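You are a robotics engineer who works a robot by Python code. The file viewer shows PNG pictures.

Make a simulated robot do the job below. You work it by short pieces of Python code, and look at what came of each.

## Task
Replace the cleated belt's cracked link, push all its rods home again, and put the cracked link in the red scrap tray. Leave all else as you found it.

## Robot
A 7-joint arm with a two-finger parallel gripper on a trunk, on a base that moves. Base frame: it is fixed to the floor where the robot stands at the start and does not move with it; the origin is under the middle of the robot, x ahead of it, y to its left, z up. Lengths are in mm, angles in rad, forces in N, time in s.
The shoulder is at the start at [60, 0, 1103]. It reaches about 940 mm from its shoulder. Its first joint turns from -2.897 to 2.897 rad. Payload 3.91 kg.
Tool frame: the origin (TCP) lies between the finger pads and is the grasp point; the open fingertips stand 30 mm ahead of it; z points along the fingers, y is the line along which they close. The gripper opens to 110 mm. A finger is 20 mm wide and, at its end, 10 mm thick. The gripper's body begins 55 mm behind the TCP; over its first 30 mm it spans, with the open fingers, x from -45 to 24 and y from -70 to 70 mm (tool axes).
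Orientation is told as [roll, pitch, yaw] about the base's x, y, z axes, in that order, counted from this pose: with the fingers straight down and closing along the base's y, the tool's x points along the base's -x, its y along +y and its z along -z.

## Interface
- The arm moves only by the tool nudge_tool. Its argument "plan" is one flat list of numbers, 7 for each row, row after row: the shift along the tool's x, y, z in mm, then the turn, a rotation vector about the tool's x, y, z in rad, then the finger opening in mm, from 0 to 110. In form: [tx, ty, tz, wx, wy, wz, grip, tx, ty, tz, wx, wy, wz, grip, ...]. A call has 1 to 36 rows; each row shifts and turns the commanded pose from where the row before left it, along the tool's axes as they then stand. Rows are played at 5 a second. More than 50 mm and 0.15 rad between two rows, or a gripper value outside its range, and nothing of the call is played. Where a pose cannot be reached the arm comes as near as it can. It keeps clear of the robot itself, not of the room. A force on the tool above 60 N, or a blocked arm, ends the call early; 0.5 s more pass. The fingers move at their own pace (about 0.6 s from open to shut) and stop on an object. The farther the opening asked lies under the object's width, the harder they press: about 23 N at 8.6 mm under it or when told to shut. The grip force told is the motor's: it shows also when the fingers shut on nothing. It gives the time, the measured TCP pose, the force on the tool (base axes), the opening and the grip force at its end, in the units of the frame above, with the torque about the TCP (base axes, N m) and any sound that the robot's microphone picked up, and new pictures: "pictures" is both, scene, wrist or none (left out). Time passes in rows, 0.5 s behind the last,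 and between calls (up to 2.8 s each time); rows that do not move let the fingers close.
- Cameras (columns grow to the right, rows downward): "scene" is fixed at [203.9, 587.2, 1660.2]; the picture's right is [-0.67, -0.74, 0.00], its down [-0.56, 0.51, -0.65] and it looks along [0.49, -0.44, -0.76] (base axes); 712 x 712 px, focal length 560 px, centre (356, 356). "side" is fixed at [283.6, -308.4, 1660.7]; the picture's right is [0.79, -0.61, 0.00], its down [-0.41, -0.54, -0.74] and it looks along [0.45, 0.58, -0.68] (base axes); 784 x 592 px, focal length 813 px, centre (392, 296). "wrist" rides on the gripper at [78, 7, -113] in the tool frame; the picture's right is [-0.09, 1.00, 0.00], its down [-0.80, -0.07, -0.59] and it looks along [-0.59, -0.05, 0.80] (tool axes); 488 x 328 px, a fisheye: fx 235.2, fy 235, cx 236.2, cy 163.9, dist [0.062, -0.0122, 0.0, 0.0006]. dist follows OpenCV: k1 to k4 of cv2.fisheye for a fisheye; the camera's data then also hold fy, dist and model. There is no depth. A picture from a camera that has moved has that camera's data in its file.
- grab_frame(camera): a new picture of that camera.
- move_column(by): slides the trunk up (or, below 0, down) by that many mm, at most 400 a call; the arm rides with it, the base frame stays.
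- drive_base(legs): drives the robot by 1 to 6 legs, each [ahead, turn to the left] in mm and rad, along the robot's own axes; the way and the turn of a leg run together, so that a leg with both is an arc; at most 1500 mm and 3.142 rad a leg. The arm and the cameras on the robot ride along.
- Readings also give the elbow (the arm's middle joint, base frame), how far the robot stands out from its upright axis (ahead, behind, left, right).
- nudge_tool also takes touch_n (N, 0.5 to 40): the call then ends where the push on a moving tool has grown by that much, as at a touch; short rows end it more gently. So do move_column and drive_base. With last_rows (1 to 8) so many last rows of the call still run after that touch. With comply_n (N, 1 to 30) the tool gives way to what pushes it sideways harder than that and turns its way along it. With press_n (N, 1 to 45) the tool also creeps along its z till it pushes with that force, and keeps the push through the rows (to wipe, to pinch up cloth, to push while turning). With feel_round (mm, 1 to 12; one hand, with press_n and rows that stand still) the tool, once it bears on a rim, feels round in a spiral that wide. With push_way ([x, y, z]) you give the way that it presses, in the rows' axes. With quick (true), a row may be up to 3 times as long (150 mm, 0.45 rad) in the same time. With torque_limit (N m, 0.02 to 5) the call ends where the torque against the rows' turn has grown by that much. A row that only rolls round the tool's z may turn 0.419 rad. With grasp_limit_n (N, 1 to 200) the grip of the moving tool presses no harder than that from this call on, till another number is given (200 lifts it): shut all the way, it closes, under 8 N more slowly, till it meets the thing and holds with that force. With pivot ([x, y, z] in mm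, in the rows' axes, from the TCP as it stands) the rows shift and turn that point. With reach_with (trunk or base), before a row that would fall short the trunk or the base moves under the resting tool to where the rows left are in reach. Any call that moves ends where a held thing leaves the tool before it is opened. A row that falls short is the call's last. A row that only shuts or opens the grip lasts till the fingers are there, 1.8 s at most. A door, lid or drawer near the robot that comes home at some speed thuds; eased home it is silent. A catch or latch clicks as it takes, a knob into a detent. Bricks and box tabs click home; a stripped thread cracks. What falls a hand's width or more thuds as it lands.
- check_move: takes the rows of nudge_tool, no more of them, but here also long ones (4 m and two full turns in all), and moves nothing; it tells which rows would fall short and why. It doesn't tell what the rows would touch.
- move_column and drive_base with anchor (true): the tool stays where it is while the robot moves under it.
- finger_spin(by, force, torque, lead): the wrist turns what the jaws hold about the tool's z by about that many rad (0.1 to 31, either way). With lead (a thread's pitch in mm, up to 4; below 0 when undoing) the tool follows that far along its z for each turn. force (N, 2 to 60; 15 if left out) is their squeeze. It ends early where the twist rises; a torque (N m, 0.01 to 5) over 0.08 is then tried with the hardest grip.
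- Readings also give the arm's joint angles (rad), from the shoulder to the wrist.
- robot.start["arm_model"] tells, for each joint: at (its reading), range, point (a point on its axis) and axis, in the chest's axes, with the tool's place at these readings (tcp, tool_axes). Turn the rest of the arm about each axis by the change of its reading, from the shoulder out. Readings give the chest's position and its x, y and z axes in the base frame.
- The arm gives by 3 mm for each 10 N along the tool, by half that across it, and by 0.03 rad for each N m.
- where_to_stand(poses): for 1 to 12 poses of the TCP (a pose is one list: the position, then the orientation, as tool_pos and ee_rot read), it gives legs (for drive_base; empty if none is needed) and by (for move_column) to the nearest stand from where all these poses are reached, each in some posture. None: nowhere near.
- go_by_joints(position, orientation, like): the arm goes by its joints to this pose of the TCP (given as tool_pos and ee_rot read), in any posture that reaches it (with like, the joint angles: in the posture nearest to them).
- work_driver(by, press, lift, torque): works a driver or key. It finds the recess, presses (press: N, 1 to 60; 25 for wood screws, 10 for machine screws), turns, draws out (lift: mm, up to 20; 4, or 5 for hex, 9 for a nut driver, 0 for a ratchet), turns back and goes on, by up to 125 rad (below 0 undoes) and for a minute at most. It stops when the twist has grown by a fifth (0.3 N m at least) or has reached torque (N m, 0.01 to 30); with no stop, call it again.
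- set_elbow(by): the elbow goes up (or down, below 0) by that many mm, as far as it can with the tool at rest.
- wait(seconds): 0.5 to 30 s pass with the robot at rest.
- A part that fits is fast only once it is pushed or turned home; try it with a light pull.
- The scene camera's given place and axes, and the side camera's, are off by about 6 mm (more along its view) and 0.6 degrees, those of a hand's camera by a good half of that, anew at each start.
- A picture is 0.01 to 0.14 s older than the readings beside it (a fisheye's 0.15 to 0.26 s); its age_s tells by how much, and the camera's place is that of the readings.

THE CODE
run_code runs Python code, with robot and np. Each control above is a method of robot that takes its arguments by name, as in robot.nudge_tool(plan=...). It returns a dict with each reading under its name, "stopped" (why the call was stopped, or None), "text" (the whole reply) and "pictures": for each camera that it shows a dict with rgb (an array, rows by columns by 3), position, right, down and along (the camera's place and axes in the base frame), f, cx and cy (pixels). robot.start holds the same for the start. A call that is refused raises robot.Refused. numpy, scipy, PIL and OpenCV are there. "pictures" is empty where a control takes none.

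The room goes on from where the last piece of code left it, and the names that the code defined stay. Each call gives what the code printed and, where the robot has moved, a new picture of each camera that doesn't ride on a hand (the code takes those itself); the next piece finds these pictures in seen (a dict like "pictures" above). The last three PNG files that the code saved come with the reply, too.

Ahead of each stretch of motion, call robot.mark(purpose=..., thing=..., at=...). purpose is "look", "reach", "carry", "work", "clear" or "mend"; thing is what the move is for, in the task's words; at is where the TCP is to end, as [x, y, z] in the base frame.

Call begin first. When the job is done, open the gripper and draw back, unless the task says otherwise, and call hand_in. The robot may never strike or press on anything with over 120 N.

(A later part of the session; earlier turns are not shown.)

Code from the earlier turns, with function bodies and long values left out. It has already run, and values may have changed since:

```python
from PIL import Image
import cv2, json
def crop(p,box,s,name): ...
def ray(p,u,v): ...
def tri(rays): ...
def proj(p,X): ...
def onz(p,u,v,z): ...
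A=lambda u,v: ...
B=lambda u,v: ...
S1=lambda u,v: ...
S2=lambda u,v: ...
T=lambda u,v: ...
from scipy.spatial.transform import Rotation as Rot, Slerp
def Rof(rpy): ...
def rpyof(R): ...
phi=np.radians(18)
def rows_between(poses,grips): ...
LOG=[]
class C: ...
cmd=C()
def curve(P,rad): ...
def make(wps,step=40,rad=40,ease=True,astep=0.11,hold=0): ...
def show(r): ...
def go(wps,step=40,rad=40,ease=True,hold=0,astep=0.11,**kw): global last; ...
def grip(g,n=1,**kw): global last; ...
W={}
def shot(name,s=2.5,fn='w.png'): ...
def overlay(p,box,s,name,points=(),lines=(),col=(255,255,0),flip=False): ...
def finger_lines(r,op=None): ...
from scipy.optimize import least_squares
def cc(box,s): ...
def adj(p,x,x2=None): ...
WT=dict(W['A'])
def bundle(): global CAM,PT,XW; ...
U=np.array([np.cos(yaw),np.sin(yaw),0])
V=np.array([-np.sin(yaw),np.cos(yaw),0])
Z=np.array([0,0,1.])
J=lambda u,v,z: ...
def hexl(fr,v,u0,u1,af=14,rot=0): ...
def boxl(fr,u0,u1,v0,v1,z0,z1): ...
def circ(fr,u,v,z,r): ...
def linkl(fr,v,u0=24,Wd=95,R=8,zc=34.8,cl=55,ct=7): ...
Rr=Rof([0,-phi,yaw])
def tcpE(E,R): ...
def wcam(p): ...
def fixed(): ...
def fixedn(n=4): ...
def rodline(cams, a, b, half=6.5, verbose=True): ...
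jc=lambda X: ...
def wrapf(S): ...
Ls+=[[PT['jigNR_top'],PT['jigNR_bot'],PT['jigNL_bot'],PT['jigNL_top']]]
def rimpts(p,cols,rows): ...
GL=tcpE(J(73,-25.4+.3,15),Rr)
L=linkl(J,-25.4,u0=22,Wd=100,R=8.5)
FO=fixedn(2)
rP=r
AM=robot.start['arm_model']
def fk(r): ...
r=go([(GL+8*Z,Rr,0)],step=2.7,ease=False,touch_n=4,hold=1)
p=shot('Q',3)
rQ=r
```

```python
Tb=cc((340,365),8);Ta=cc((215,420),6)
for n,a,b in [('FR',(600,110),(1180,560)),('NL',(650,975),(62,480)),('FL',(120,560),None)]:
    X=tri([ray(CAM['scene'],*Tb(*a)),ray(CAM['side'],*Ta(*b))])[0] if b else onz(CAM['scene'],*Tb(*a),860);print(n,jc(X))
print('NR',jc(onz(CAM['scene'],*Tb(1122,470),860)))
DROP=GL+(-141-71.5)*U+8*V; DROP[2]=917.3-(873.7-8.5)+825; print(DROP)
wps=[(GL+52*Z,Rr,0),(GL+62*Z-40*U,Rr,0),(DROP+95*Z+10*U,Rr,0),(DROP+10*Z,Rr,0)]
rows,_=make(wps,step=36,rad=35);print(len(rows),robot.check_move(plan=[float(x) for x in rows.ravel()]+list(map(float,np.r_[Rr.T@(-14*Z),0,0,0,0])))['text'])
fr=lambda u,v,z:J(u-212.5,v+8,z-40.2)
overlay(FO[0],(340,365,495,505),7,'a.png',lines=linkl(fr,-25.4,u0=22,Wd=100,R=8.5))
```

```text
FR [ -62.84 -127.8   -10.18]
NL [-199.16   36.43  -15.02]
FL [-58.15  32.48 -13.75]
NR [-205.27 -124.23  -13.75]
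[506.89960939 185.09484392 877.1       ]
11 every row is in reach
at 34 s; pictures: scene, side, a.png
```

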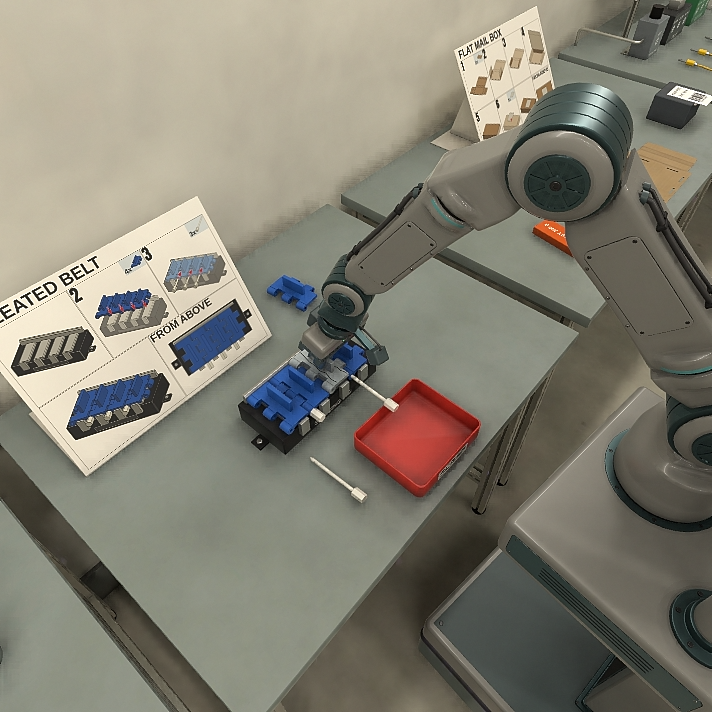

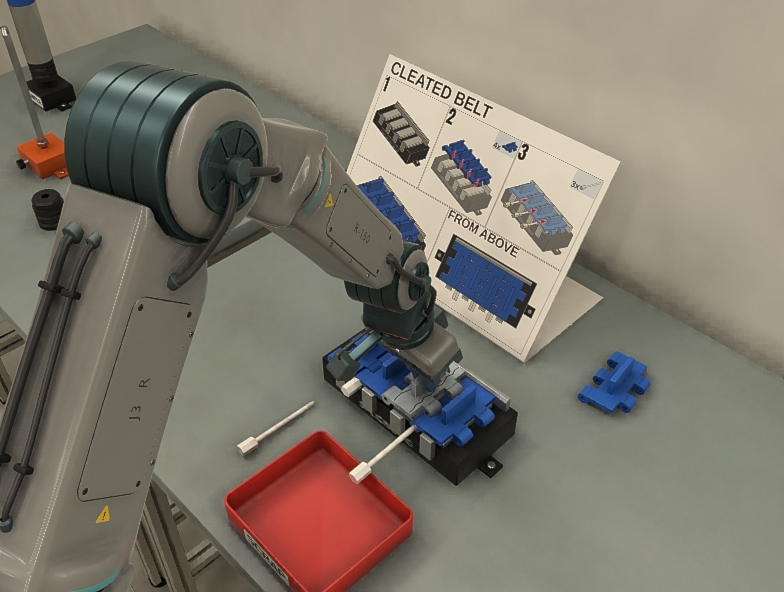

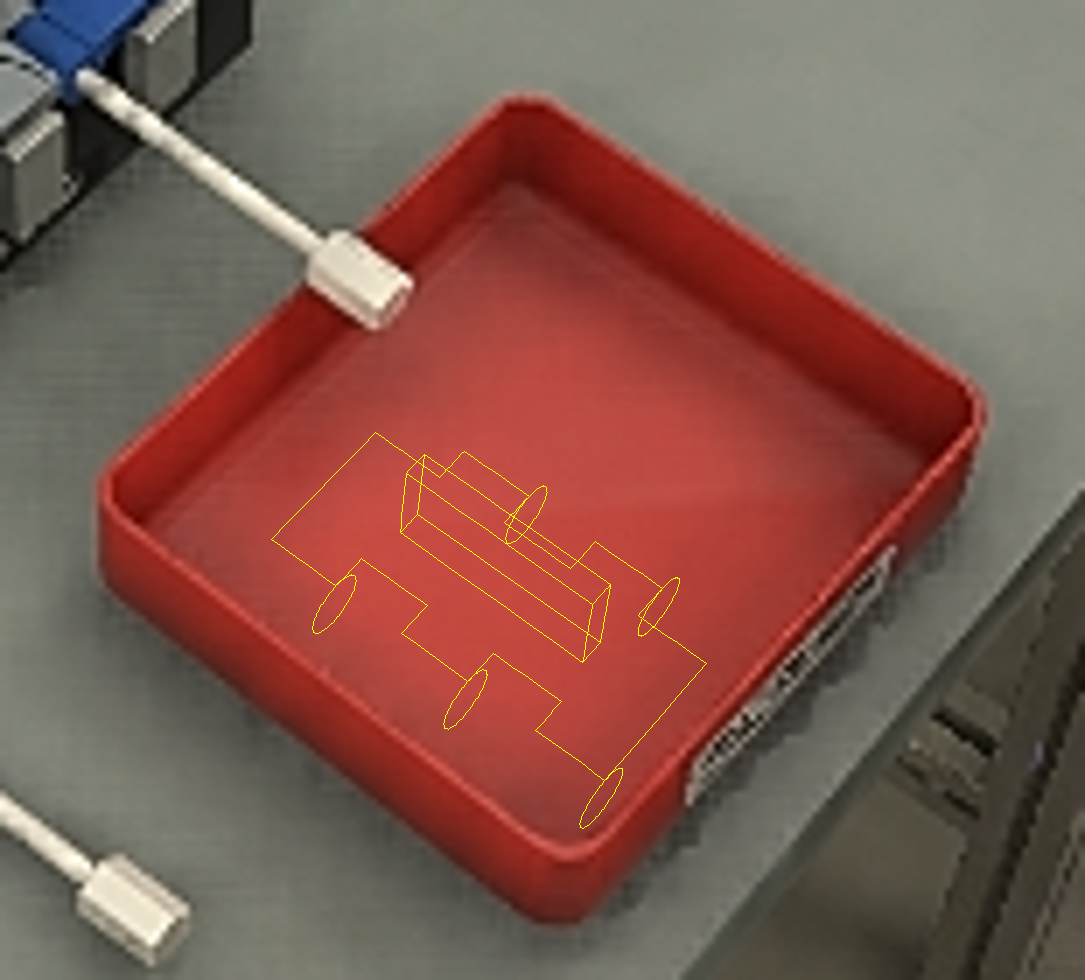

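```python
for dv in (-14,-10,-6):
    D=GL+(-139-71.5)*U+dv*V; D[2]=877.1
    wps=[(GL+52*Z,Rr,0),(GL+62*Z-40*U,Rr,0),(D+95*Z+6*U,Rr,0),(D+10*Z,Rr,0)]
    rows,_=make(wps,step=36,rad=35);t=robot.check_move(plan=[float(x) for x in rows.ravel()]+list(map(float,np.r_[Rr.T@(-14*Z),0,0,0,0])))['text'];print(dv,t)
    if t.startswith('every'): break
DROP=D
if t.startswith('every'):
    robot.mark(purpose="carry",thing="the cracked link, to the red scrap tray",at=[float(x) for x in DROP])
    r=go([(GL+24*Z,Rr,0)],step=8,ease=False)
    p=shot('R',3); rR=r
    r=go(wps,step=36,rad=35,hold=1)
    p=shot('S',3)
```

```text
-14 every row is in reach
t 34.8 stop None pos [719.8 204.4 942.1] rot [0.005, -0.315, 0.126] F [0.0, 0.4, 0.0] M [0.01, -0.01, -0.01] open 7.1 22.7
   cmd [718.7 204.3 941.3] [ 0.    -0.314  0.128] d [1.1 0.1 0.8]
    joint angles: [-0.51, 0.609, -0.127, 1.892, -0.031, 0.342, 0.319]
    joints allow a turn about the tool's z of: [3.665, -4.189]
t 37.4 stop None pos [510.6 163.3 886. ] rot [0.001, -0.312, 0.127] F [-0.9, 1.0, -1.4] M [0.01, 0.0, 0.02] open 7.1 23.2
   cmd [511.7 163.5 887.1] [ 0.    -0.314  0.128] d [-1.1 -0.2 -1.1]
    joint angles: [-0.901, 0.496, -0.356, 2.55, -0.166, -0.159, 0.648]
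    joints allow a turn about the tool's z of: [4.014, -5.061]
at 37 s; pictures: scene, side, w.png
```

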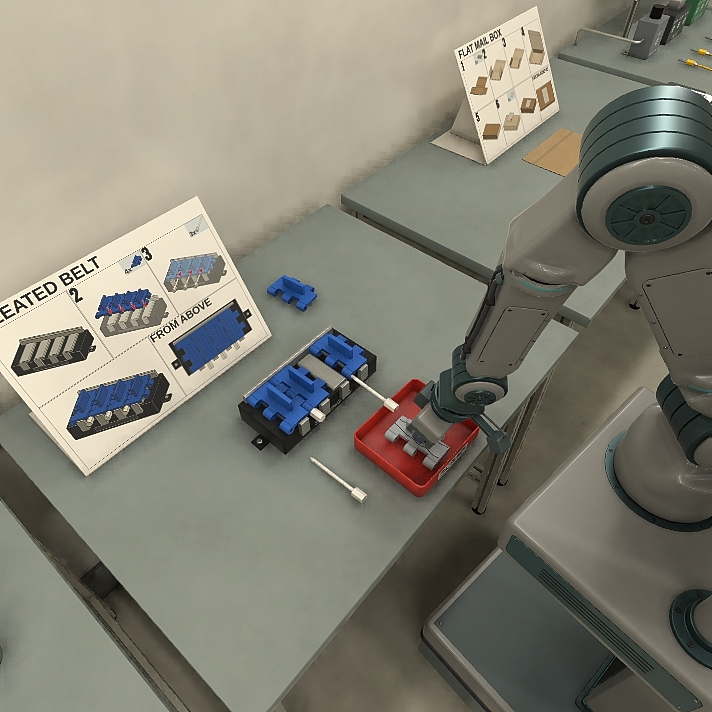

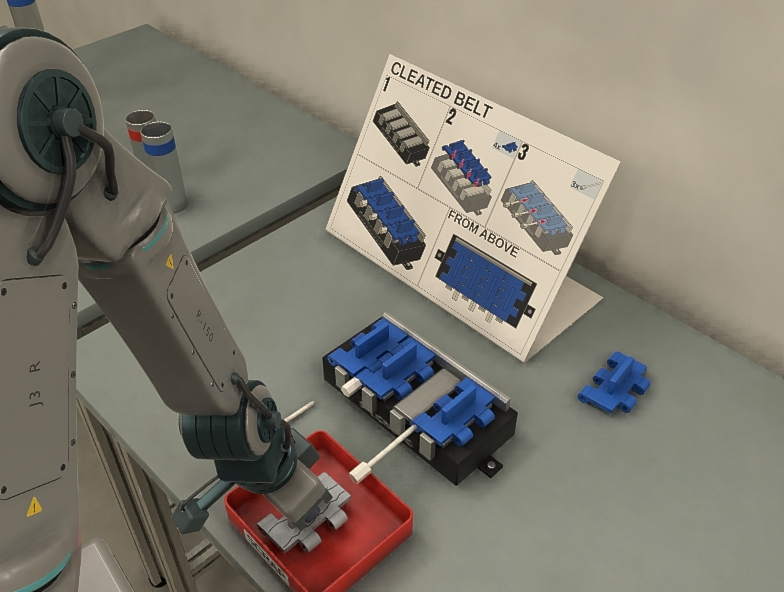

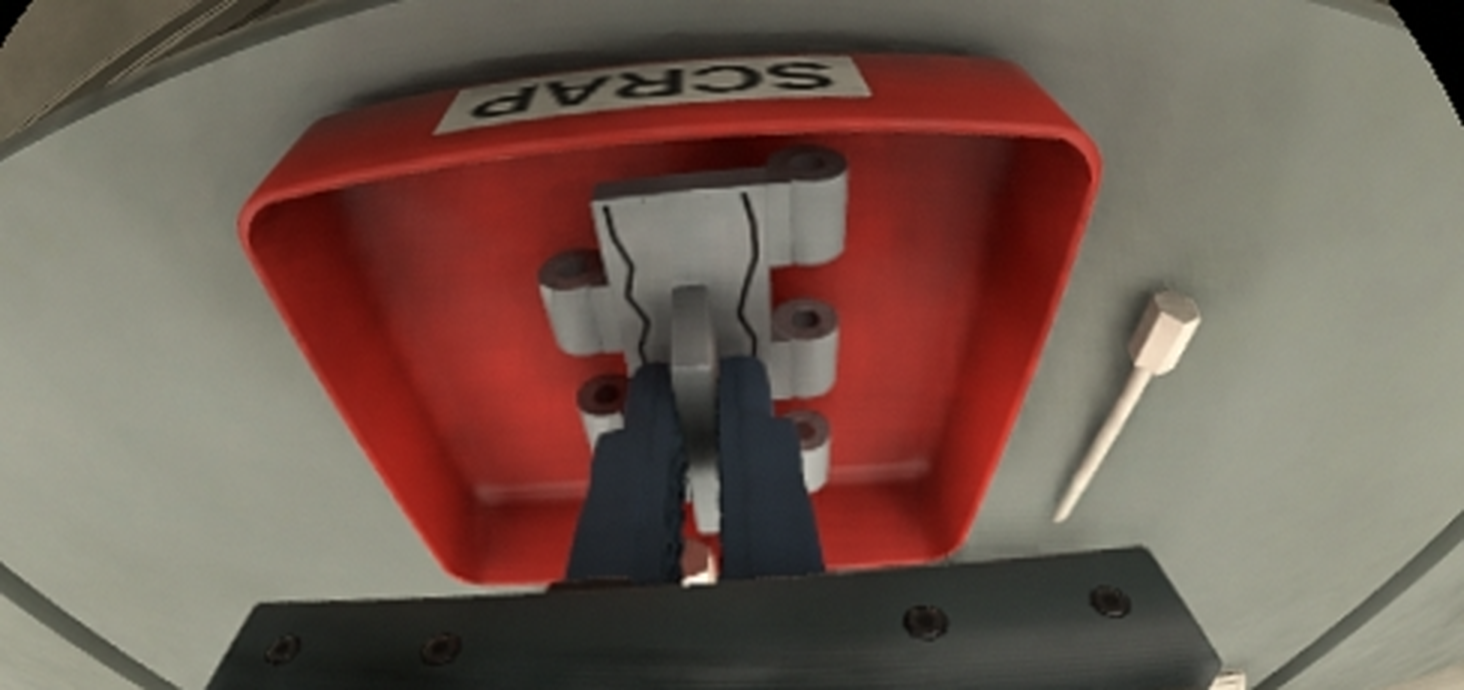

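```python
r=go([(DROP-4*Z,Rr,0)],step=2.8,ease=False,touch_n=3)
robot.mark(purpose="clear",thing="the cracked link in the tray",at=[float(x) for x in cmd.p+70*Z])
r=grip(30,2)
ys=np.radians(13.4);Us=np.array([np.cos(ys),np.sin(ys),0]);Vs=np.array([-np.sin(ys),np.cos(ys),0]);Rs=Rof([0,-phi,ys])
SC=(PT['sp_near']+PT['sp_far'])/2; SC[2]=865.3
GS=tcpE(SC+1.5*Us-19.8*Z,Rs);print(GS)
robot.mark(purpose="reach",thing="the spare link",at=[float(x) for x in GS])
wps=[(cmd.p+85*Z+8*U,Rr,30),(np.array([720,115,985.]),Rof([0,-phi,np.radians(10)]),30),(GS+75*Z-45*Us,Rs,30),(GS+30*Z-7*Us,Rs,30)]
rows,_=make(wps,step=46,rad=50);t=robot.check_move(plan=[float(x) for x in rows.ravel()])['text'];print(len(rows),t)
if t.startswith('every'):
    r=go(wps,step=46,rad=50,hold=1)
    p=shot('T',3); rT=r
    Js=lambda u,v,z:SC+(u-71.5)*Us+v*Vs+(z-34.8)*Z
    overlay(wcam(p),(140,30,340,200),6,'w.png',lines=linkl(Js,0,u0=21.5,Wd=100,R=8.5))
```

```text
t 39.2 stop stopped in row 6: the force on the tool changed by as much as was asked; the commanded pose now lies on the row's line, as far along as the tool got pos [510.6 164.3 875.3] rot [0.002, -0.314, 0.127] F [0.5, -0.3, -0.1] M [0.03, -0.1, -0.03] open 7.1 22.9
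   cmd [510.6 164.3 875.3] [ 0.002 -0.314  0.127] d [0. 0. 0.]
    joint angles: [-0.892, 0.534, -0.346, 2.545, -0.161, -0.192, 0.649]
    joints allow a turn about the tool's z of: [4.014, -5.061]
    stopped in row 6: the force on the tool changed by as much as was asked; the commanded pose now lies on the row's line, as far along as the tool got
t 40.0 stop None pos [512.1 164.3 876.5] rot [0.002, -0.314, 0.127] F [0.5, 0.1, -0.8] M [0.0, -0.03, 0.0] open 30.3 0.1
   cmd [510.6 164.3 875.3] [ 0.002 -0.314  0.127] d [1.5 0.  1.2]
    mean force: [-0.08, -0.02, 0.1]
    joint angles: [-0.894, 0.534, -0.347, 2.546, -0.161, -0.195, 0.649]
    joints allow a turn about the tool's z of: [4.014, -5.061]
[954.833944    86.81393383 874.03169549]
14 every row is in reach
t 43.5 stop None pos [946.9  83.3 904.2] rot [-0.004, -0.31, 0.237] F [-0.2, 0.1, -0.9] M [-0.02, 0.0, 0.01] open 30.3 0.1
   cmd [948.   85.2 904. ] [ 0.    -0.314  0.234] d [-1.1 -1.9  0.2]
    joint angles: [-0.058, 1.112, 0.099, 0.97, -0.07, 0.752, -0.105]
    joints allow a turn about the tool's z of: [3.491, -3.316]
at 43 s; pictures: scene, side, w.png
```

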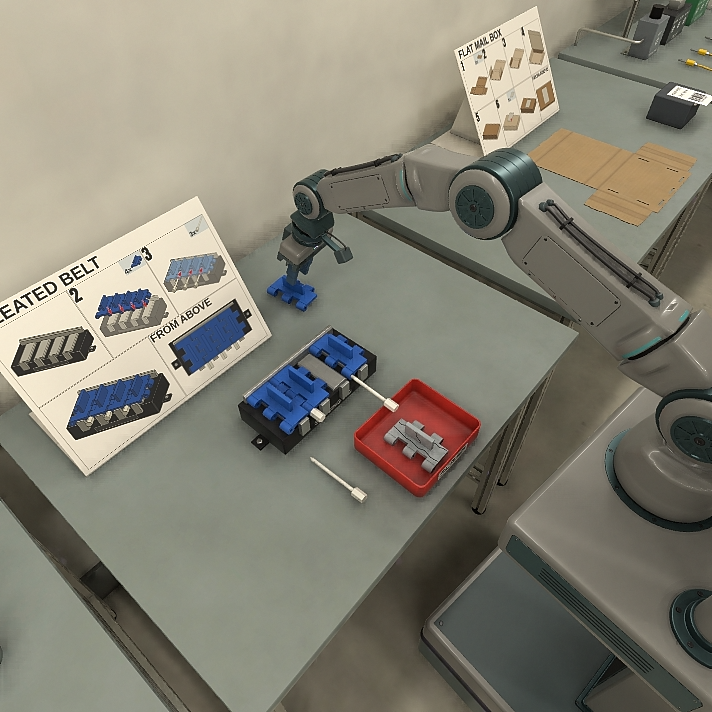

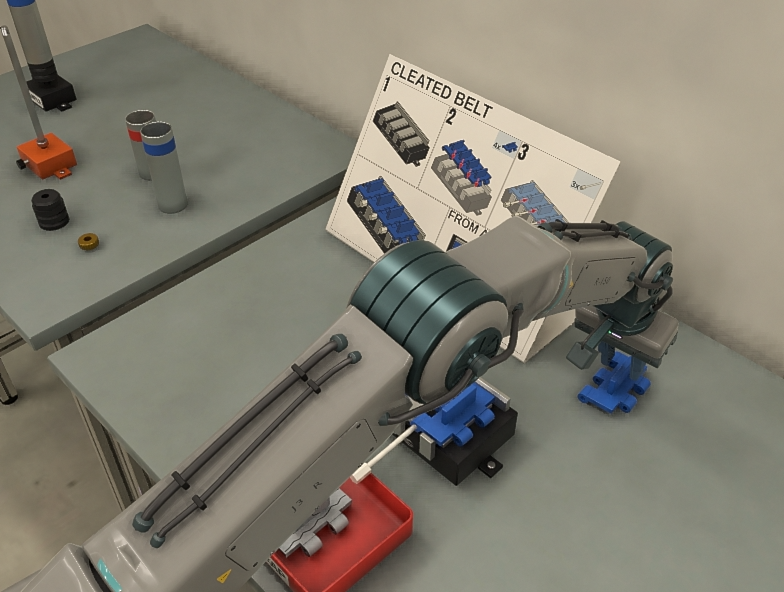

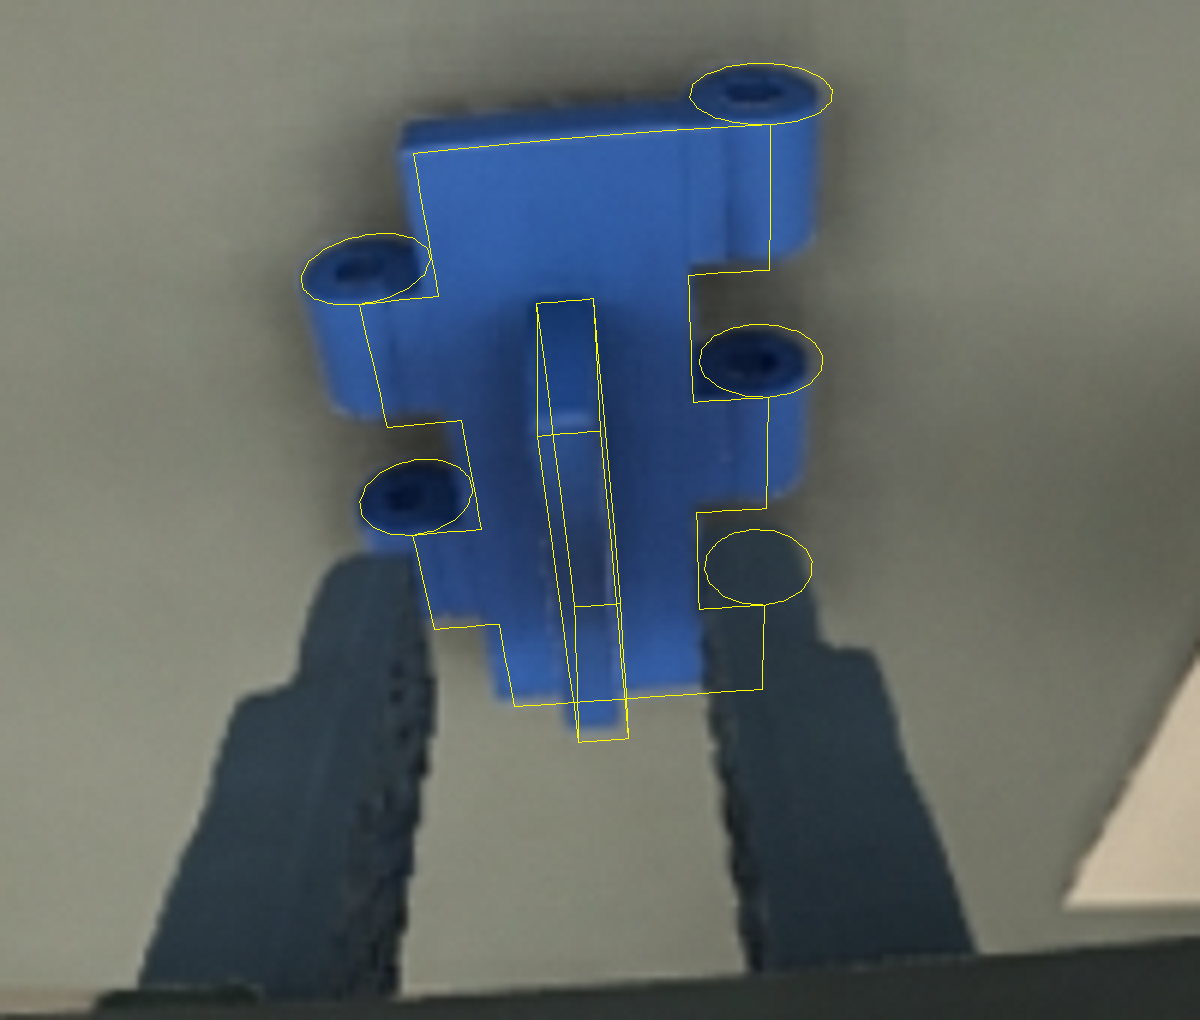

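```python
ys=np.radians(13.0);Rs=Rof([0,-phi,ys])
GS2=GS+1.2*Vs-1.2*Z-0.3*Us
r=go([(GS2,Rs,30)],step=13)
r=grip(0,4)
p=shot('U',3); rU=r
im=Image.new('RGB',(1440,1280))
im.paste(overlay(W['R'],(175,35,295,195),6,None),(0,0));im.paste(overlay(W['U'],(175,35,295,195),6,None),(720,0));im.crop((0,0,1440,960)).save('w.png')
```

```text
t 44.7 stop None pos [953.1  86.7 873.9] rot [-0.004, -0.31, 0.227] F [-0.3, 0.3, 0.2] M [-0.01, 0.0, 0.0] open 30.3 0.0
   cmd [954.3  87.9 872.8] [-0.    -0.314  0.227] d [-1.2 -1.2  1.1]
    joint angles: [-0.068, 1.187, 0.093, 0.909, -0.07, 0.742, -0.094]
    joints allow a turn about the tool's z of: [3.491, -3.316]
t 45.9 stop None pos [953.2  86.6 873.9] rot [-0.005, -0.309, 0.226] F [-0.7, 0.2, 0.2] M [-0.01, 0.02, -0.03] open 7.1 22.8
   cmd [954.3  87.9 872.8] [-0.    -0.314  0.227] d [-1.1 -1.3  1.1]
    mean force: [0.03, -0.19, 0.13]
    joint angles: [-0.068, 1.187, 0.093, 0.909, -0.07, 0.742, -0.094]
    joints allow a turn about the tool's z of: [3.491, -3.316]
at 46 s; pictures: scene, side, w.png
```

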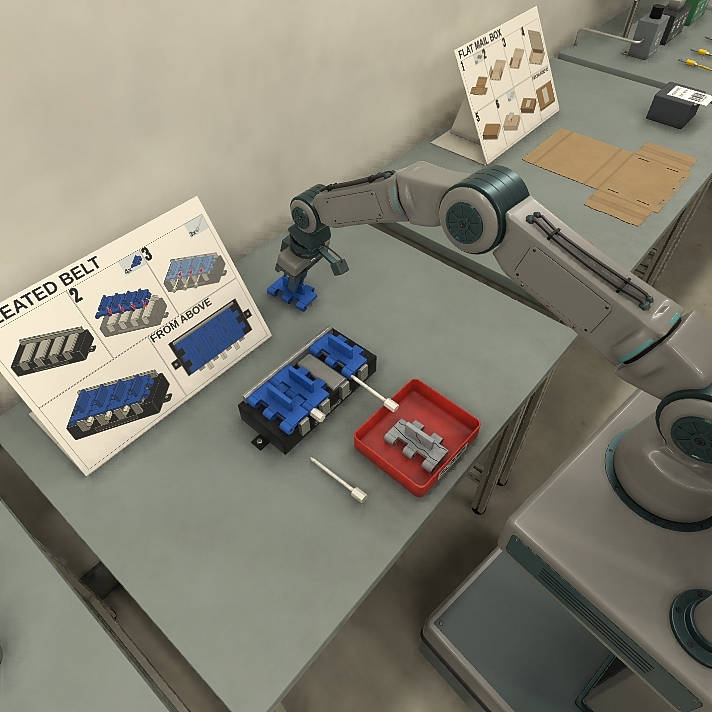

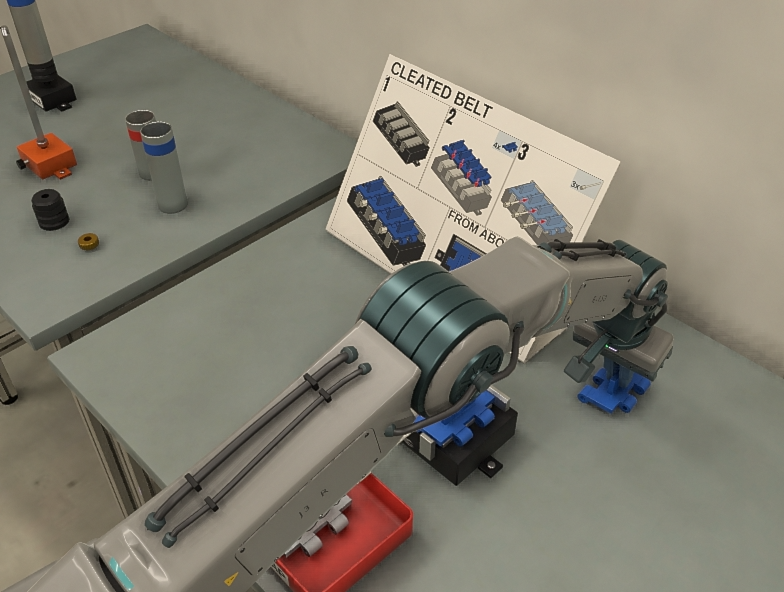

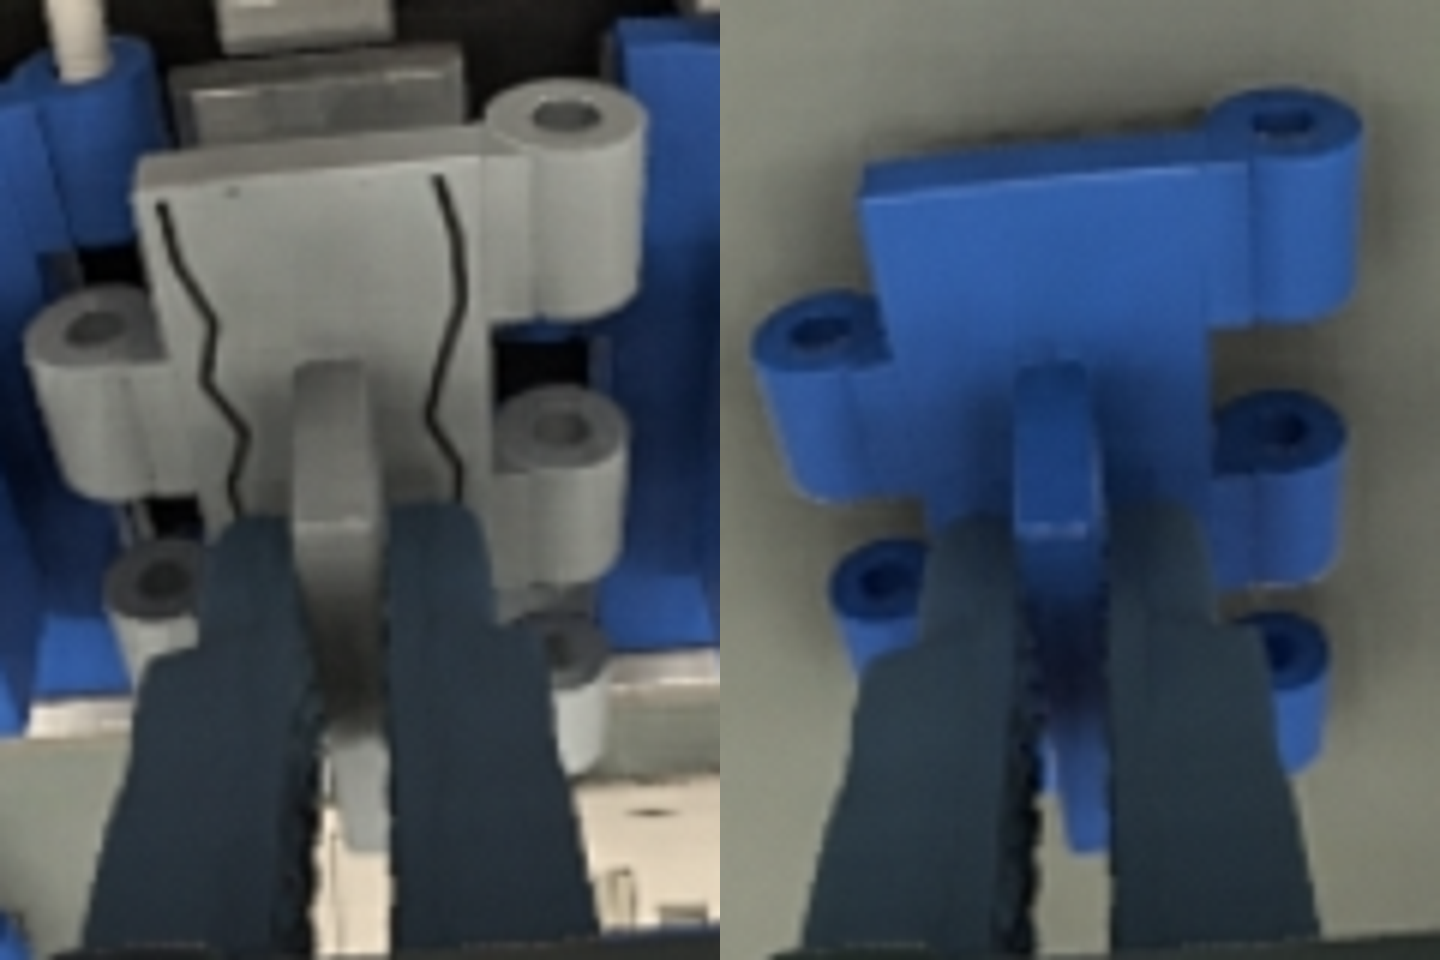

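```python
wt=adj(WT,XW)
# link points in link axes (u,v,z from the link's centre at bore height)
LP=np.array([[-50,25.4,0],[-30,-25.4,0],[-10,25.4,0],[10,-25.4,0],[-50,-16.4,8],[-27.5,0,34.8],[27.5,0,34.8]])
f6=cc((175,35),6)
og=np.array([f6(*q) for q in [(567,116),(97,328),(562,427),(165,582),(137,193),(333,524),(366,853)]])
ob=np.array([f6(*q) for q in [(562,122),(101,330),(560,429),(161,580),(143,203),(332,528),(366,853)]])
Bm=Rr.T@np.stack([U,V,Z],1); c0=Rr.T@(J(71.5,-25.4,0)-GL)
def lp(x): return proj(wt,(c0+Bm@x[:3])+(Bm@Rot.from_rotvec(x[3:]).as_matrix()@LP.T).T)
res={}
for n,o in(('grey',og),('blue',ob)):
    s=least_squares(lambda x:np.r_[(lp(x)-o).ravel()/.4,x[3:]/.01],np.zeros(6));res[n]=s.x;print(n,s.x.round(3),s.cost)
dlink=res['blue'][:3]-res['grey'][:3];print(dlink)
PL=GL-dlink[0]*U-dlink[2]*Z
robot.mark(purpose="carry",thing="the spare link, into the belt's gap",at=[float(x) for x in PL])
wps=[(GS2+95*Z-8*Us,Rs,0),(np.array([850,135,995.]),Rof([0,-phi,np.radians(10)]),0),(PL+72*Z,Rr,0),(PL+24*Z,Rr,0)]
r=go(wps,step=36,rad=35,hold=1)
p=shot('V',3); rV=r
im=Image.new('RGB',(1500,1000))
im.paste(overlay(W['R'],(160,15,310,215),5,None),(0,0));im.paste(overlay(W['V'],(160,15,310,215),5,None),(750,0));im.save('w.png')
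print(fk(rR)[0]-fk(rV)[0], rpyof(fk(rR)[1]),rpyof(fk(rV)[1]))
```

```text
grey [ 2.305  0.095 -0.278  0.001 -0.027 -0.01 ] 33.65969893837996
blue [ 3.729 -0.172 -1.567 -0.001 -0.023 -0.013] 25.589121352640905
[ 1.4236988  -0.26744915 -1.28896965]
t 49.0 stop None pos [717.3 202.8 944. ] rot [-0.004, -0.315, 0.133] F [-0.5, -0.9, -0.3] M [-0.01, 0.01, -0.01] open 7.1 22.6
   cmd [717.3 204.2 942.6] [ 0.    -0.314  0.128] d [ 0.  -1.4  1.4]
    joint angles: [-0.475, 0.6, -0.08, 1.894, -0.134, 0.351, 0.403]
    joints allow a turn about the tool's z of: [3.665, -4.189]
[ 0.60635537  1.27645205 -2.89498666] [ 0.00638575 -0.31340428  0.12449749] [-0.00465496 -0.31433082  0.13263742]
at 49 s; pictures: scene, side, w.png
```

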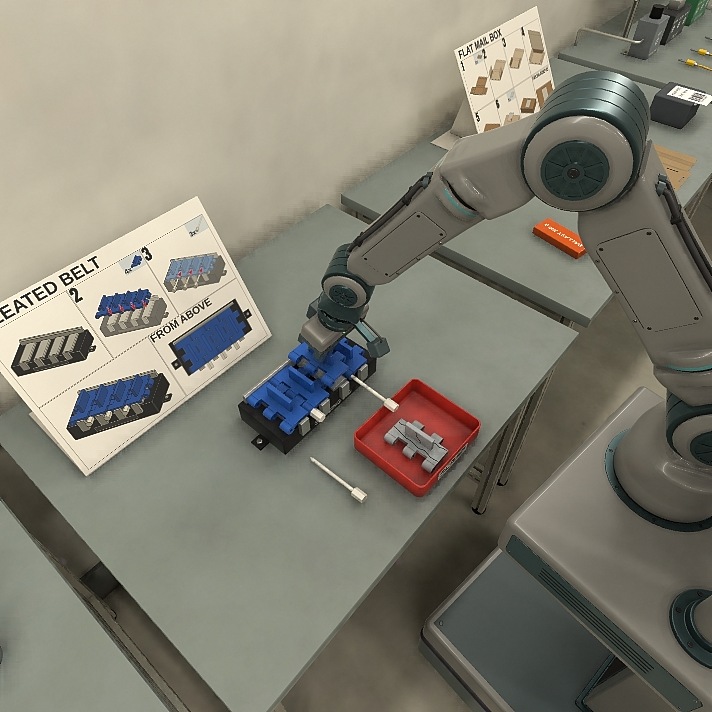

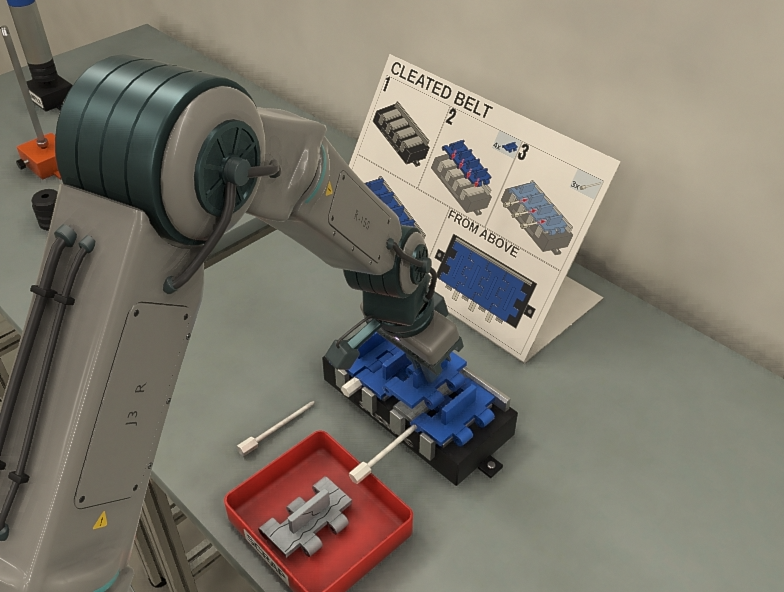

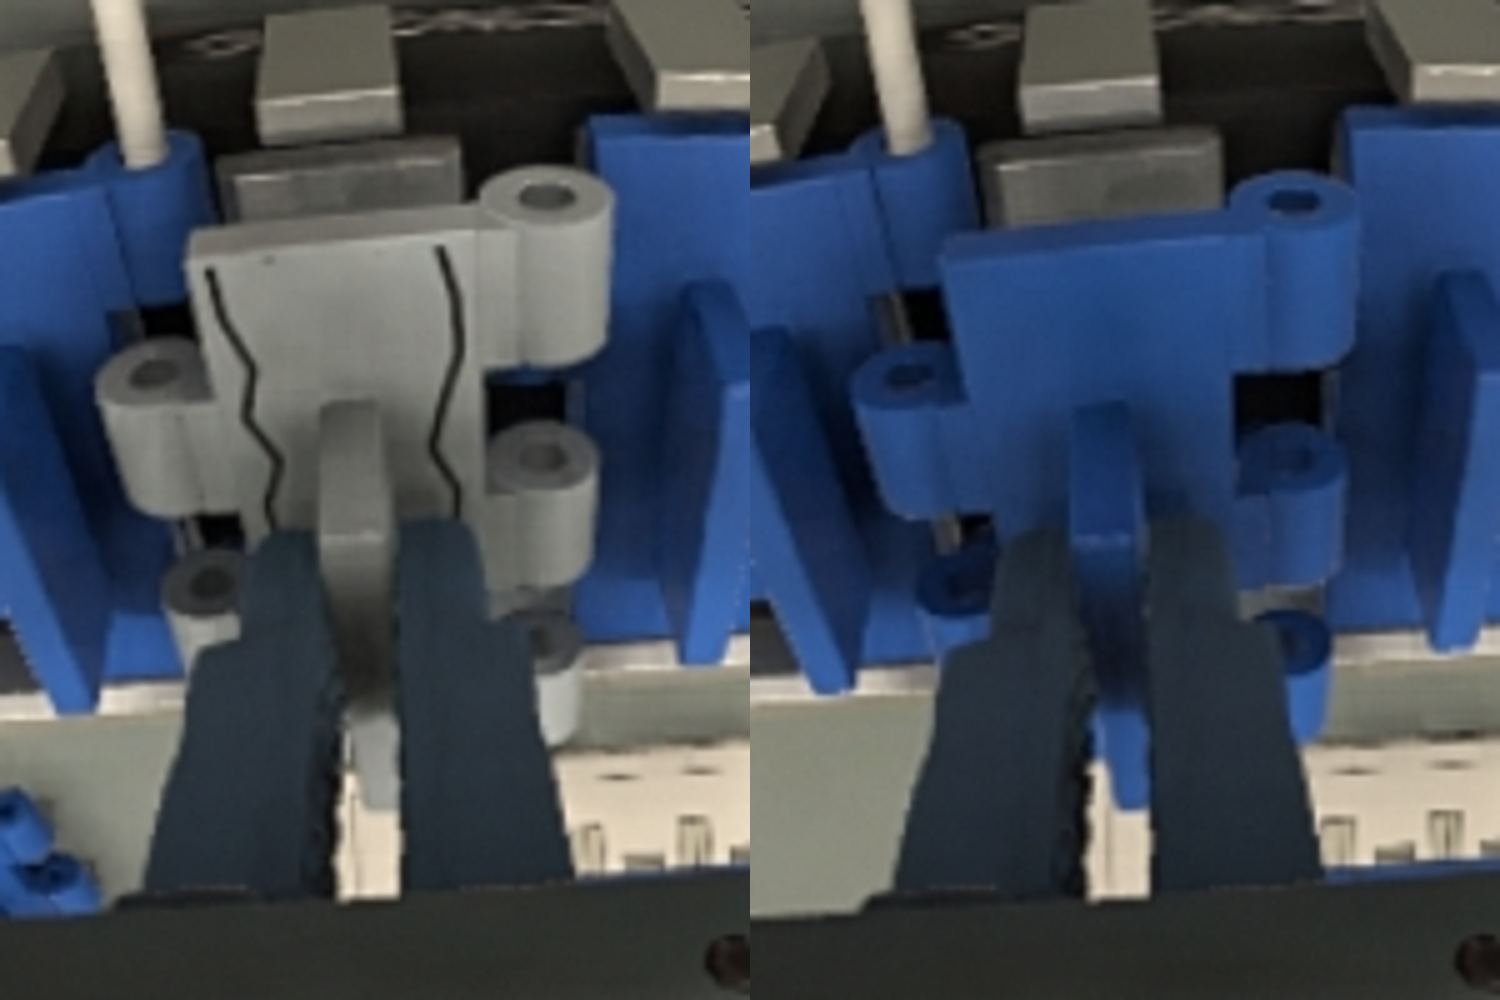

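```python
OFFB=np.array([148.5,0.3,1102.5])
def fkw(r):
    p,R=fk(r);U_,_,Vt=np.linalg.svd(R);return p+OFFB,U_@Vt
def camat(p,R,rgb=None):
    q=dict(wt);q['position']=p+R@wt['position']
    for k in('right','down','along'):q[k]=R@wt[k]
    q['rgb']=rgb;return q
def gray(a): return a.astype(np.float32)@np.array([.33,.33,.34],np.float32)
def match(a,b,uv,uv2,h=7,s=5):
    up=4;ga,gb=a.astype(np.float32),b.astype(np.float32)
    def patch(g,c,h): 
        xs=c[0]+np.arange(-h*up,h*up+1)/up;ys=c[1]+np.arange(-h*up,h*up+1)/up;X,Y=np.meshgrid(xs,ys)
        return cv2.remap(g,X.astype(np.float32),Y.astype(np.float32),cv2.INTER_CUBIC)
    m=cv2.matchTemplate(patch(gb,uv2,h+s),patch(ga,uv,h),cv2.TM_CCOEFF_NORMED);_,mx,_,l=cv2.minMaxLoc(m)
    return np.array(uv2)+(np.array(l)-s*up)/up,mx
def relpose(na,ra,nb,rb,P3,verbose=False):
    pa,Ra=fkw(ra);pb,Rb=fkw(rb);ca=camat(pa,Ra);cb=camat(pb,Rb);obs=[]
    for X in P3:
        ua=proj(ca,X)[0];ub=proj(cb,X)[0]
        if not(10<ua[0]<478 and 8<ua[1]<185 and 8<ub[1]<185):continue
        m,sc_=match(W[na]['rgb'],W[nb]['rgb'],ua,ub)
        if verbose:print(jc(X),ua.round(1),(m-ub).round(2),round(sc_,2))
        if sc_>.85:obs.append((X,m))
    def res(x):
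        c=camat(pb+x[:3],Rot.from_rotvec(x[3:]).as_matrix()@Rb)
        return np.r_[np.concatenate([(proj(c,X)[0]-m)/.4 for X,m in obs]),x[:3]/.7,x[3:]/.002]
    s=least_squares(res,np.zeros(6),loss='soft_l1');print('n',len(obs),'corr',s.x.round(4),'cost',round(s.cost,1))
    return pb+s.x[:3],Rot.from_rotvec(s.x[3:]).as_matrix()@Rb
P3=[J(15.5,v+d,4) for v in(-76.2,-25.4,25.4,76.2) for d in(-10,10)]+[J(u,v,34.8) for u in(44,99) for v in(-76.2,25.4,76.2)]+[J(44,v,8) for v in(-76.2,25.4,76.2)]+[J(22,-50.8,3),J(22,50.8,8),J(0,50.8,8),J(22,101.6,0),J(42,-101.6,0),J(22,9,8),J(22,-92,8),J(128,-110,10),J(128,110,10)]
pV,RV=relpose('R',rR,'V',rV,P3,True)
pR,RR_=fkw(rR);pP,RP=fkw(rP)
def linkpose(p,R,x): return p+R@(c0+Bm@x[:3]), R@Bm@Rot.from_rotvec(x[3:]).as_matrix()
Bj=np.stack([U,V,Z],1)
for n,(p_,R_,x) in {'seat':(pP,RP,res['grey']),'R':(pR,RR_,res['grey']),'V fk':(*fkw(rV),res['blue']),'V vis':(pV,RV,res['blue'])}.items():
    c,M=linkpose(p_,R_,x);print(n,jc(c),Rot.from_matrix(Bj.T@M).as_rotvec().round(4))
```

```text
[ 15.5 -86.2   4. ] [134.9  48.1] [-0.75 -1.  ] 0.99
[ 15.5 -66.2   4. ] [162.2  42.6] [-1. -1.] 0.99
[ 15.5 -35.4   4. ] [207.8  35.4] [-1.   -1.25] 0.99
[ 15.5 -15.4   4. ] [238.8  32. ] [-1.25 -1.25] 0.99
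[15.5 15.4  4. ] [286.4  29.2] [-1.25 -1.5 ] 1.0
[15.5 35.4  4. ] [316.1  29. ] [-1.25 -1.5 ] 0.99
[15.5 66.2  4. ] [358.2  30.5] [-1.  -1.5] 1.0
[15.5 86.2  4. ] [382.7  32.5] [-1.   -1.75] 0.99
[ 44.  -76.2  34.8] [151.3 105.6] [-1. -1.] 0.99
[44.  25.4 34.8] [309.1  90.8] [-1.  -1.5] 0.97
[44.  76.2 34.8] [379.2  89.7] [-0.5  -1.25] 0.98
[ 99.  -76.2  34.8] [174.7 156.5] [-0.75 -0.75] 0.95
[99.  25.4 34.8] [299.3 146.3] [-0.5 -1. ] 0.95
[99.  76.2 34.8] [357.  142.3] [-0.25 -1.  ] 0.96
[ 44.  -76.2   8. ] [159.1  82.2] [-0.75 -0.75] 0.98
[44.  25.4  8. ] [299.5  68.4] [-1.  -1.5] 0.99
[44.  76.2  8. ] [363.8  68.1] [-0.75 -1.25] 0.99
[ 22.  -50.8   3. ] [186.9  46.7] [-1.   -1.25] 0.99
[22.  50.8  8. ] [338.3  40.6] [-1.  -1.5] 0.99
[-0.  50.8  8. ] [343.6   9.8] [-1.25 -1.5 ] 0.99
[ 22.  101.6   0. ] [394.7  39.7] [-0.75 -1.5 ] 0.99
[  42.  -101.6    0. ] [130.2  79.5] [-0.5 -1. ] 0.98
[22.  9.  8.] [277.6  41.1] [-1.25 -1.  ] 0.95
[ 22. -92.   8.] [128.9  60.6] [-0.75 -1.  ] 1.0
[ 128. -110.   10.] [154.4 157.3] [-0.5  -0.75] 0.99
[128. 110.  10.] [369.6 140.4] [-0.5 -1. ] 0.99
n 26 corr [ 0.6135  0.66    0.5923  0.0001  0.0004 -0.0015] cost 4.1
seat [ 73.21 -26.15  -0.24] [ 0.0061 -0.0266 -0.0098]
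R [ 73.23 -25.2   23.81] [ 0.0071 -0.0264 -0.0118]
V fk [ 73.93 -27.07  25.42] [-0.0053 -0.0229 -0.0101]
V vis [ 74.61 -26.5   26.01] [-0.0051 -0.0225 -0.0116]
at 49 s; pictures: none, as the robot has not moved
```

```python
Rp=Rot.from_rotvec(0.007*U).as_matrix()@Rr
PL2=PL-1.1*U+0.6*V
r=go([(PL2+16.5*Z,Rp,0)],step=4,ease=False,hold=1)
p=shot('W',3); rW=r
def seatoff(n,r):
    for ref,rr in(('R',rR),('Q',rQ),('P',rP)):
        # reference poses are tied to the seated picture P
        p_,R_=relpose(ref,rr,n,r,P3); c,M=linkpose(p_,R_,res['blue'])
        print(ref,jc(c),Rot.from_matrix(Bj.T@M).as_rotvec().round(4))
    c,M=linkpose(*fkw(r),res['blue']);print('fk',jc(c),Rot.from_matrix(Bj.T@M).as_rotvec().round(4))
seatoff('W',rW)
im=Image.new('RGB',(1500,1000))
im.paste(overlay(W['Q'],(160,15,310,215),5,None),(0,0));im.paste(overlay(W['W'],(160,15,310,215),5,None),(750,0));im.save('w.png')
```

```text
t 49.9 stop None pos [717.2 204.1 934.2] rot [0.007, -0.314, 0.129] F [0.4, 0.3, -0.7] M [-0.04, 0.03, 0.0] open 7.1 23.0
   cmd [716.1 204.6 935.1] [ 0.007 -0.314  0.126] d [ 1.1 -0.5 -0.9]
    joint angles: [-0.463, 0.614, -0.068, 1.901, -0.127, 0.325, 0.398]
    joints allow a turn about the tool's z of: [3.665, -4.189]
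n 25 corr [-0.2523 -0.0799  1.5863  0.0005  0.0006 -0.001 ] cost 7.4
R [ 72.91 -25.84  18.41] [ 0.0073 -0.0231 -0.0115]
n 24 corr [-1.2388 -1.0736  2.3237 -0.001   0.0009  0.0013] cost 15.5
Q [ 71.78 -26.74  19.14] [ 0.0059 -0.0226 -0.0091]
n 20 corr [-0.8306 -1.0568  1.2271 -0.0007  0.0005  0.0007] cost 14.5
P [ 72.21 -26.77  18.05] [ 0.0062 -0.0231 -0.0097]
fk [ 73.19 -25.81  16.83] [ 0.0068 -0.0236 -0.0104]
at 50 s; pictures: scene, side, w.png
```

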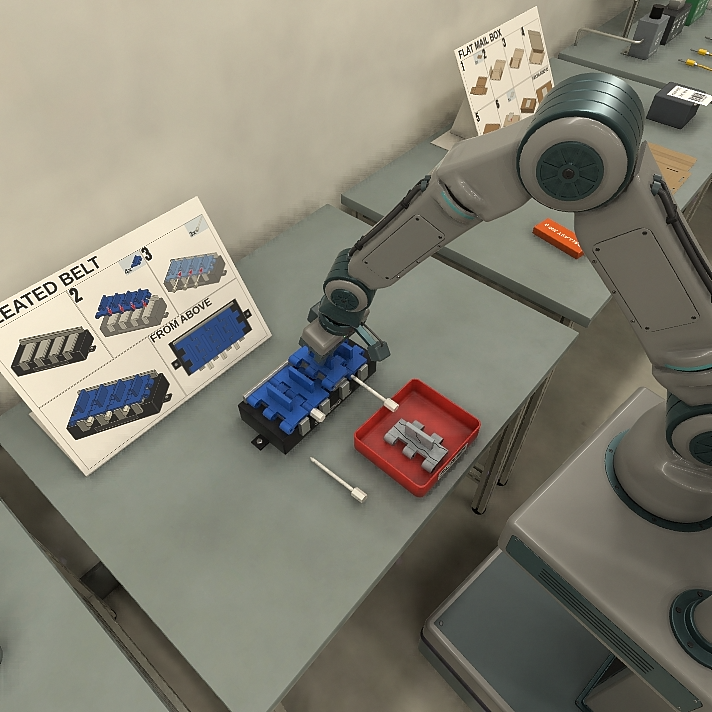

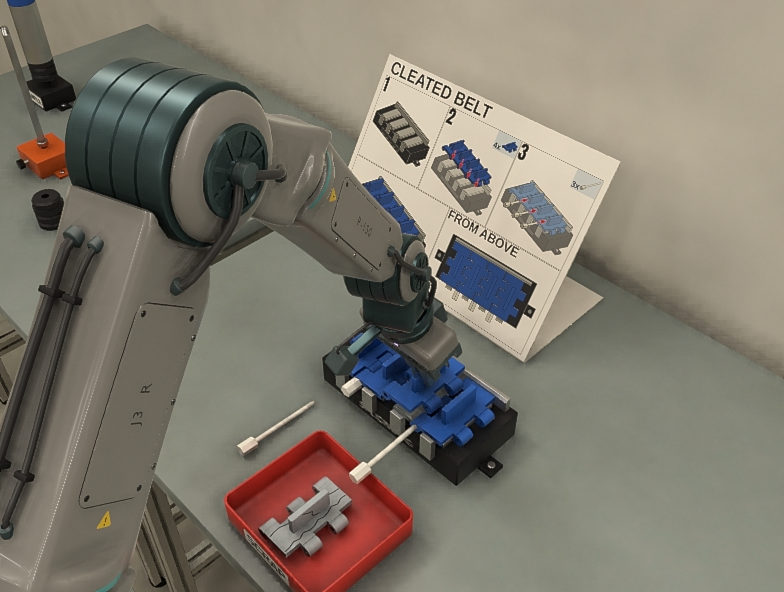

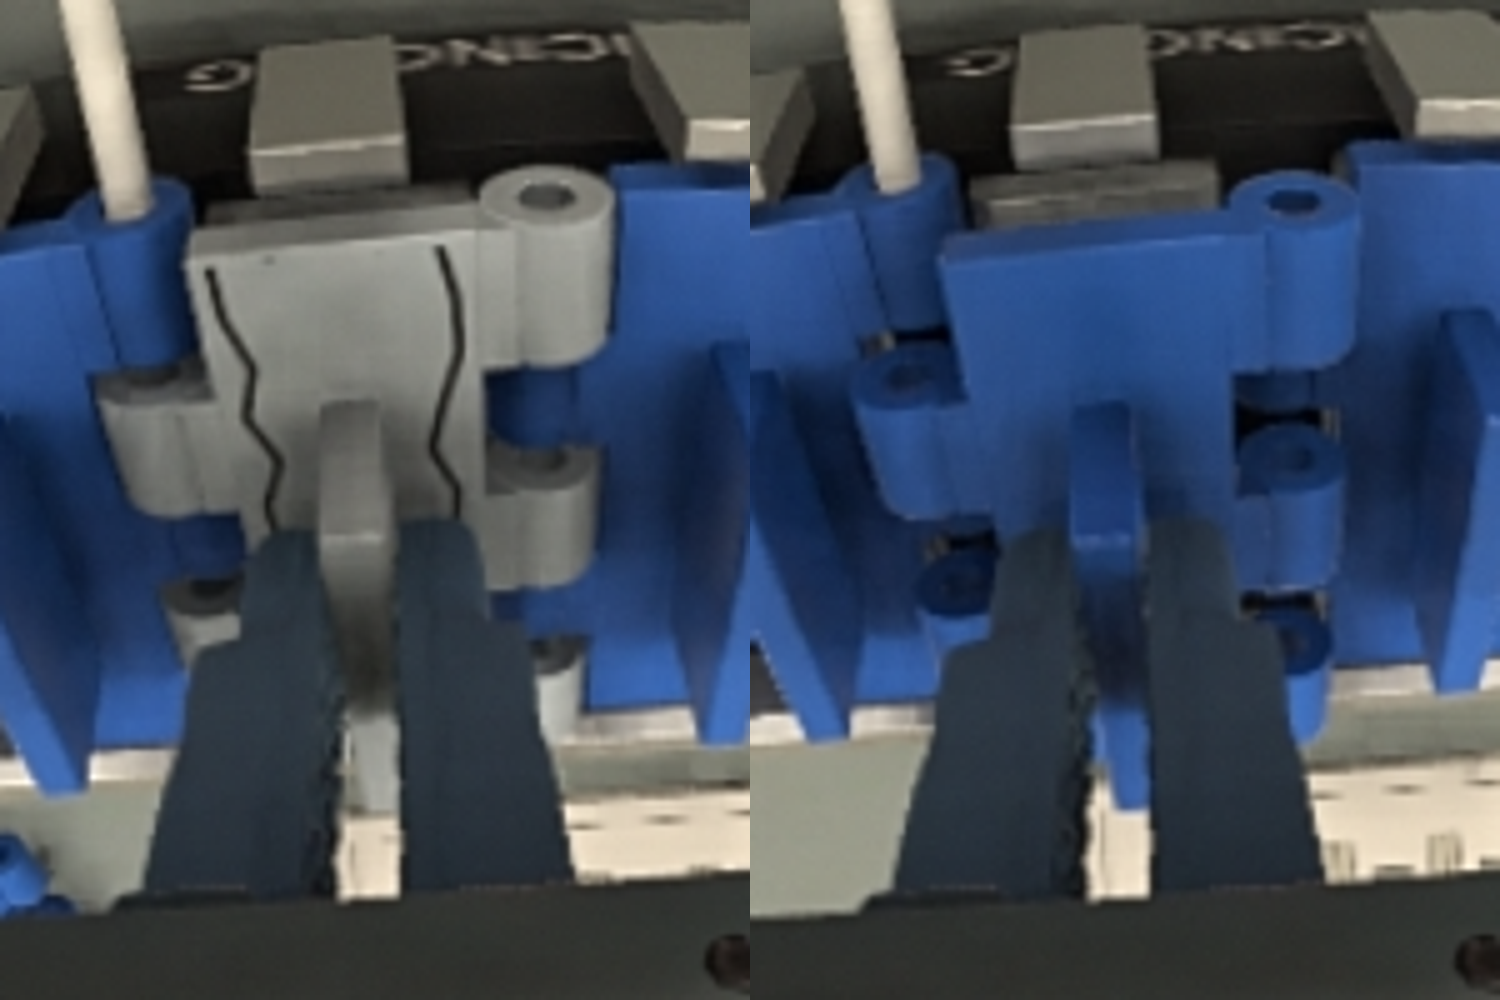

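```python
PL3=PL2+0.4*U+0.4*V
r=go([(PL3+13*Z,Rp,0),(PL3-3*Z,Rp,0)],step=2.5,rad=1,ease=False,touch_n=3)
p=shot('X',3); rX=r
seatoff('X',rX)
im=Image.new('RGB',(1500,1000))
im.paste(overlay(W['P'],(160,15,310,215),5,None),(0,0));im.paste(overlay(W['X'],(160,15,310,215),5,None),(750,0));im.save('w.png')
```

```text
t 52.2 stop stopped in row 8: the force on the tool changed by as much as was asked; the commanded pose now lies on the row's line, as far along as the tool got pos [716.6 204.1 920.1] rot [0.007, -0.314, 0.129] F [-0.4, 0.6, 1.1] M [-0.04, 0.04, 0.0] open 7.1 22.9
   cmd [716.6 204.1 920.1] [ 0.007 -0.314  0.129] d [0. 0. 0.]
    joint angles: [-0.469, 0.649, -0.075, 1.902, -0.127, 0.29, 0.403]
    joints allow a turn about the tool's z of: [3.665, -4.363]
    stopped in row 8: the force on the tool changed by as much as was asked; the commanded pose now lies on the row's line, as far along as the tool got
n 19 corr [ 0.3192  0.4145  0.695   0.0028  0.0005 -0.0002] cost 10.0
R [ 73.77 -25.25   0.39] [ 0.0084 -0.023  -0.0111]
n 25 corr [-0.6301 -0.5203  1.5719 -0.0002 -0.0002  0.0009] cost 9.8
Q [ 72.72 -26.18   1.27] [ 0.0054 -0.0234 -0.01  ]
n 25 corr [-0.0768 -0.4388  0.2541 -0.0004  0.0013  0.0007] cost 2.7
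P [ 73.22 -26.17  -0.06] [ 0.0054 -0.0219 -0.0102]
fk [ 73.41 -25.74  -0.3 ] [ 0.0056 -0.0232 -0.0109]
at 52 s; pictures: scene, side, w.png
```

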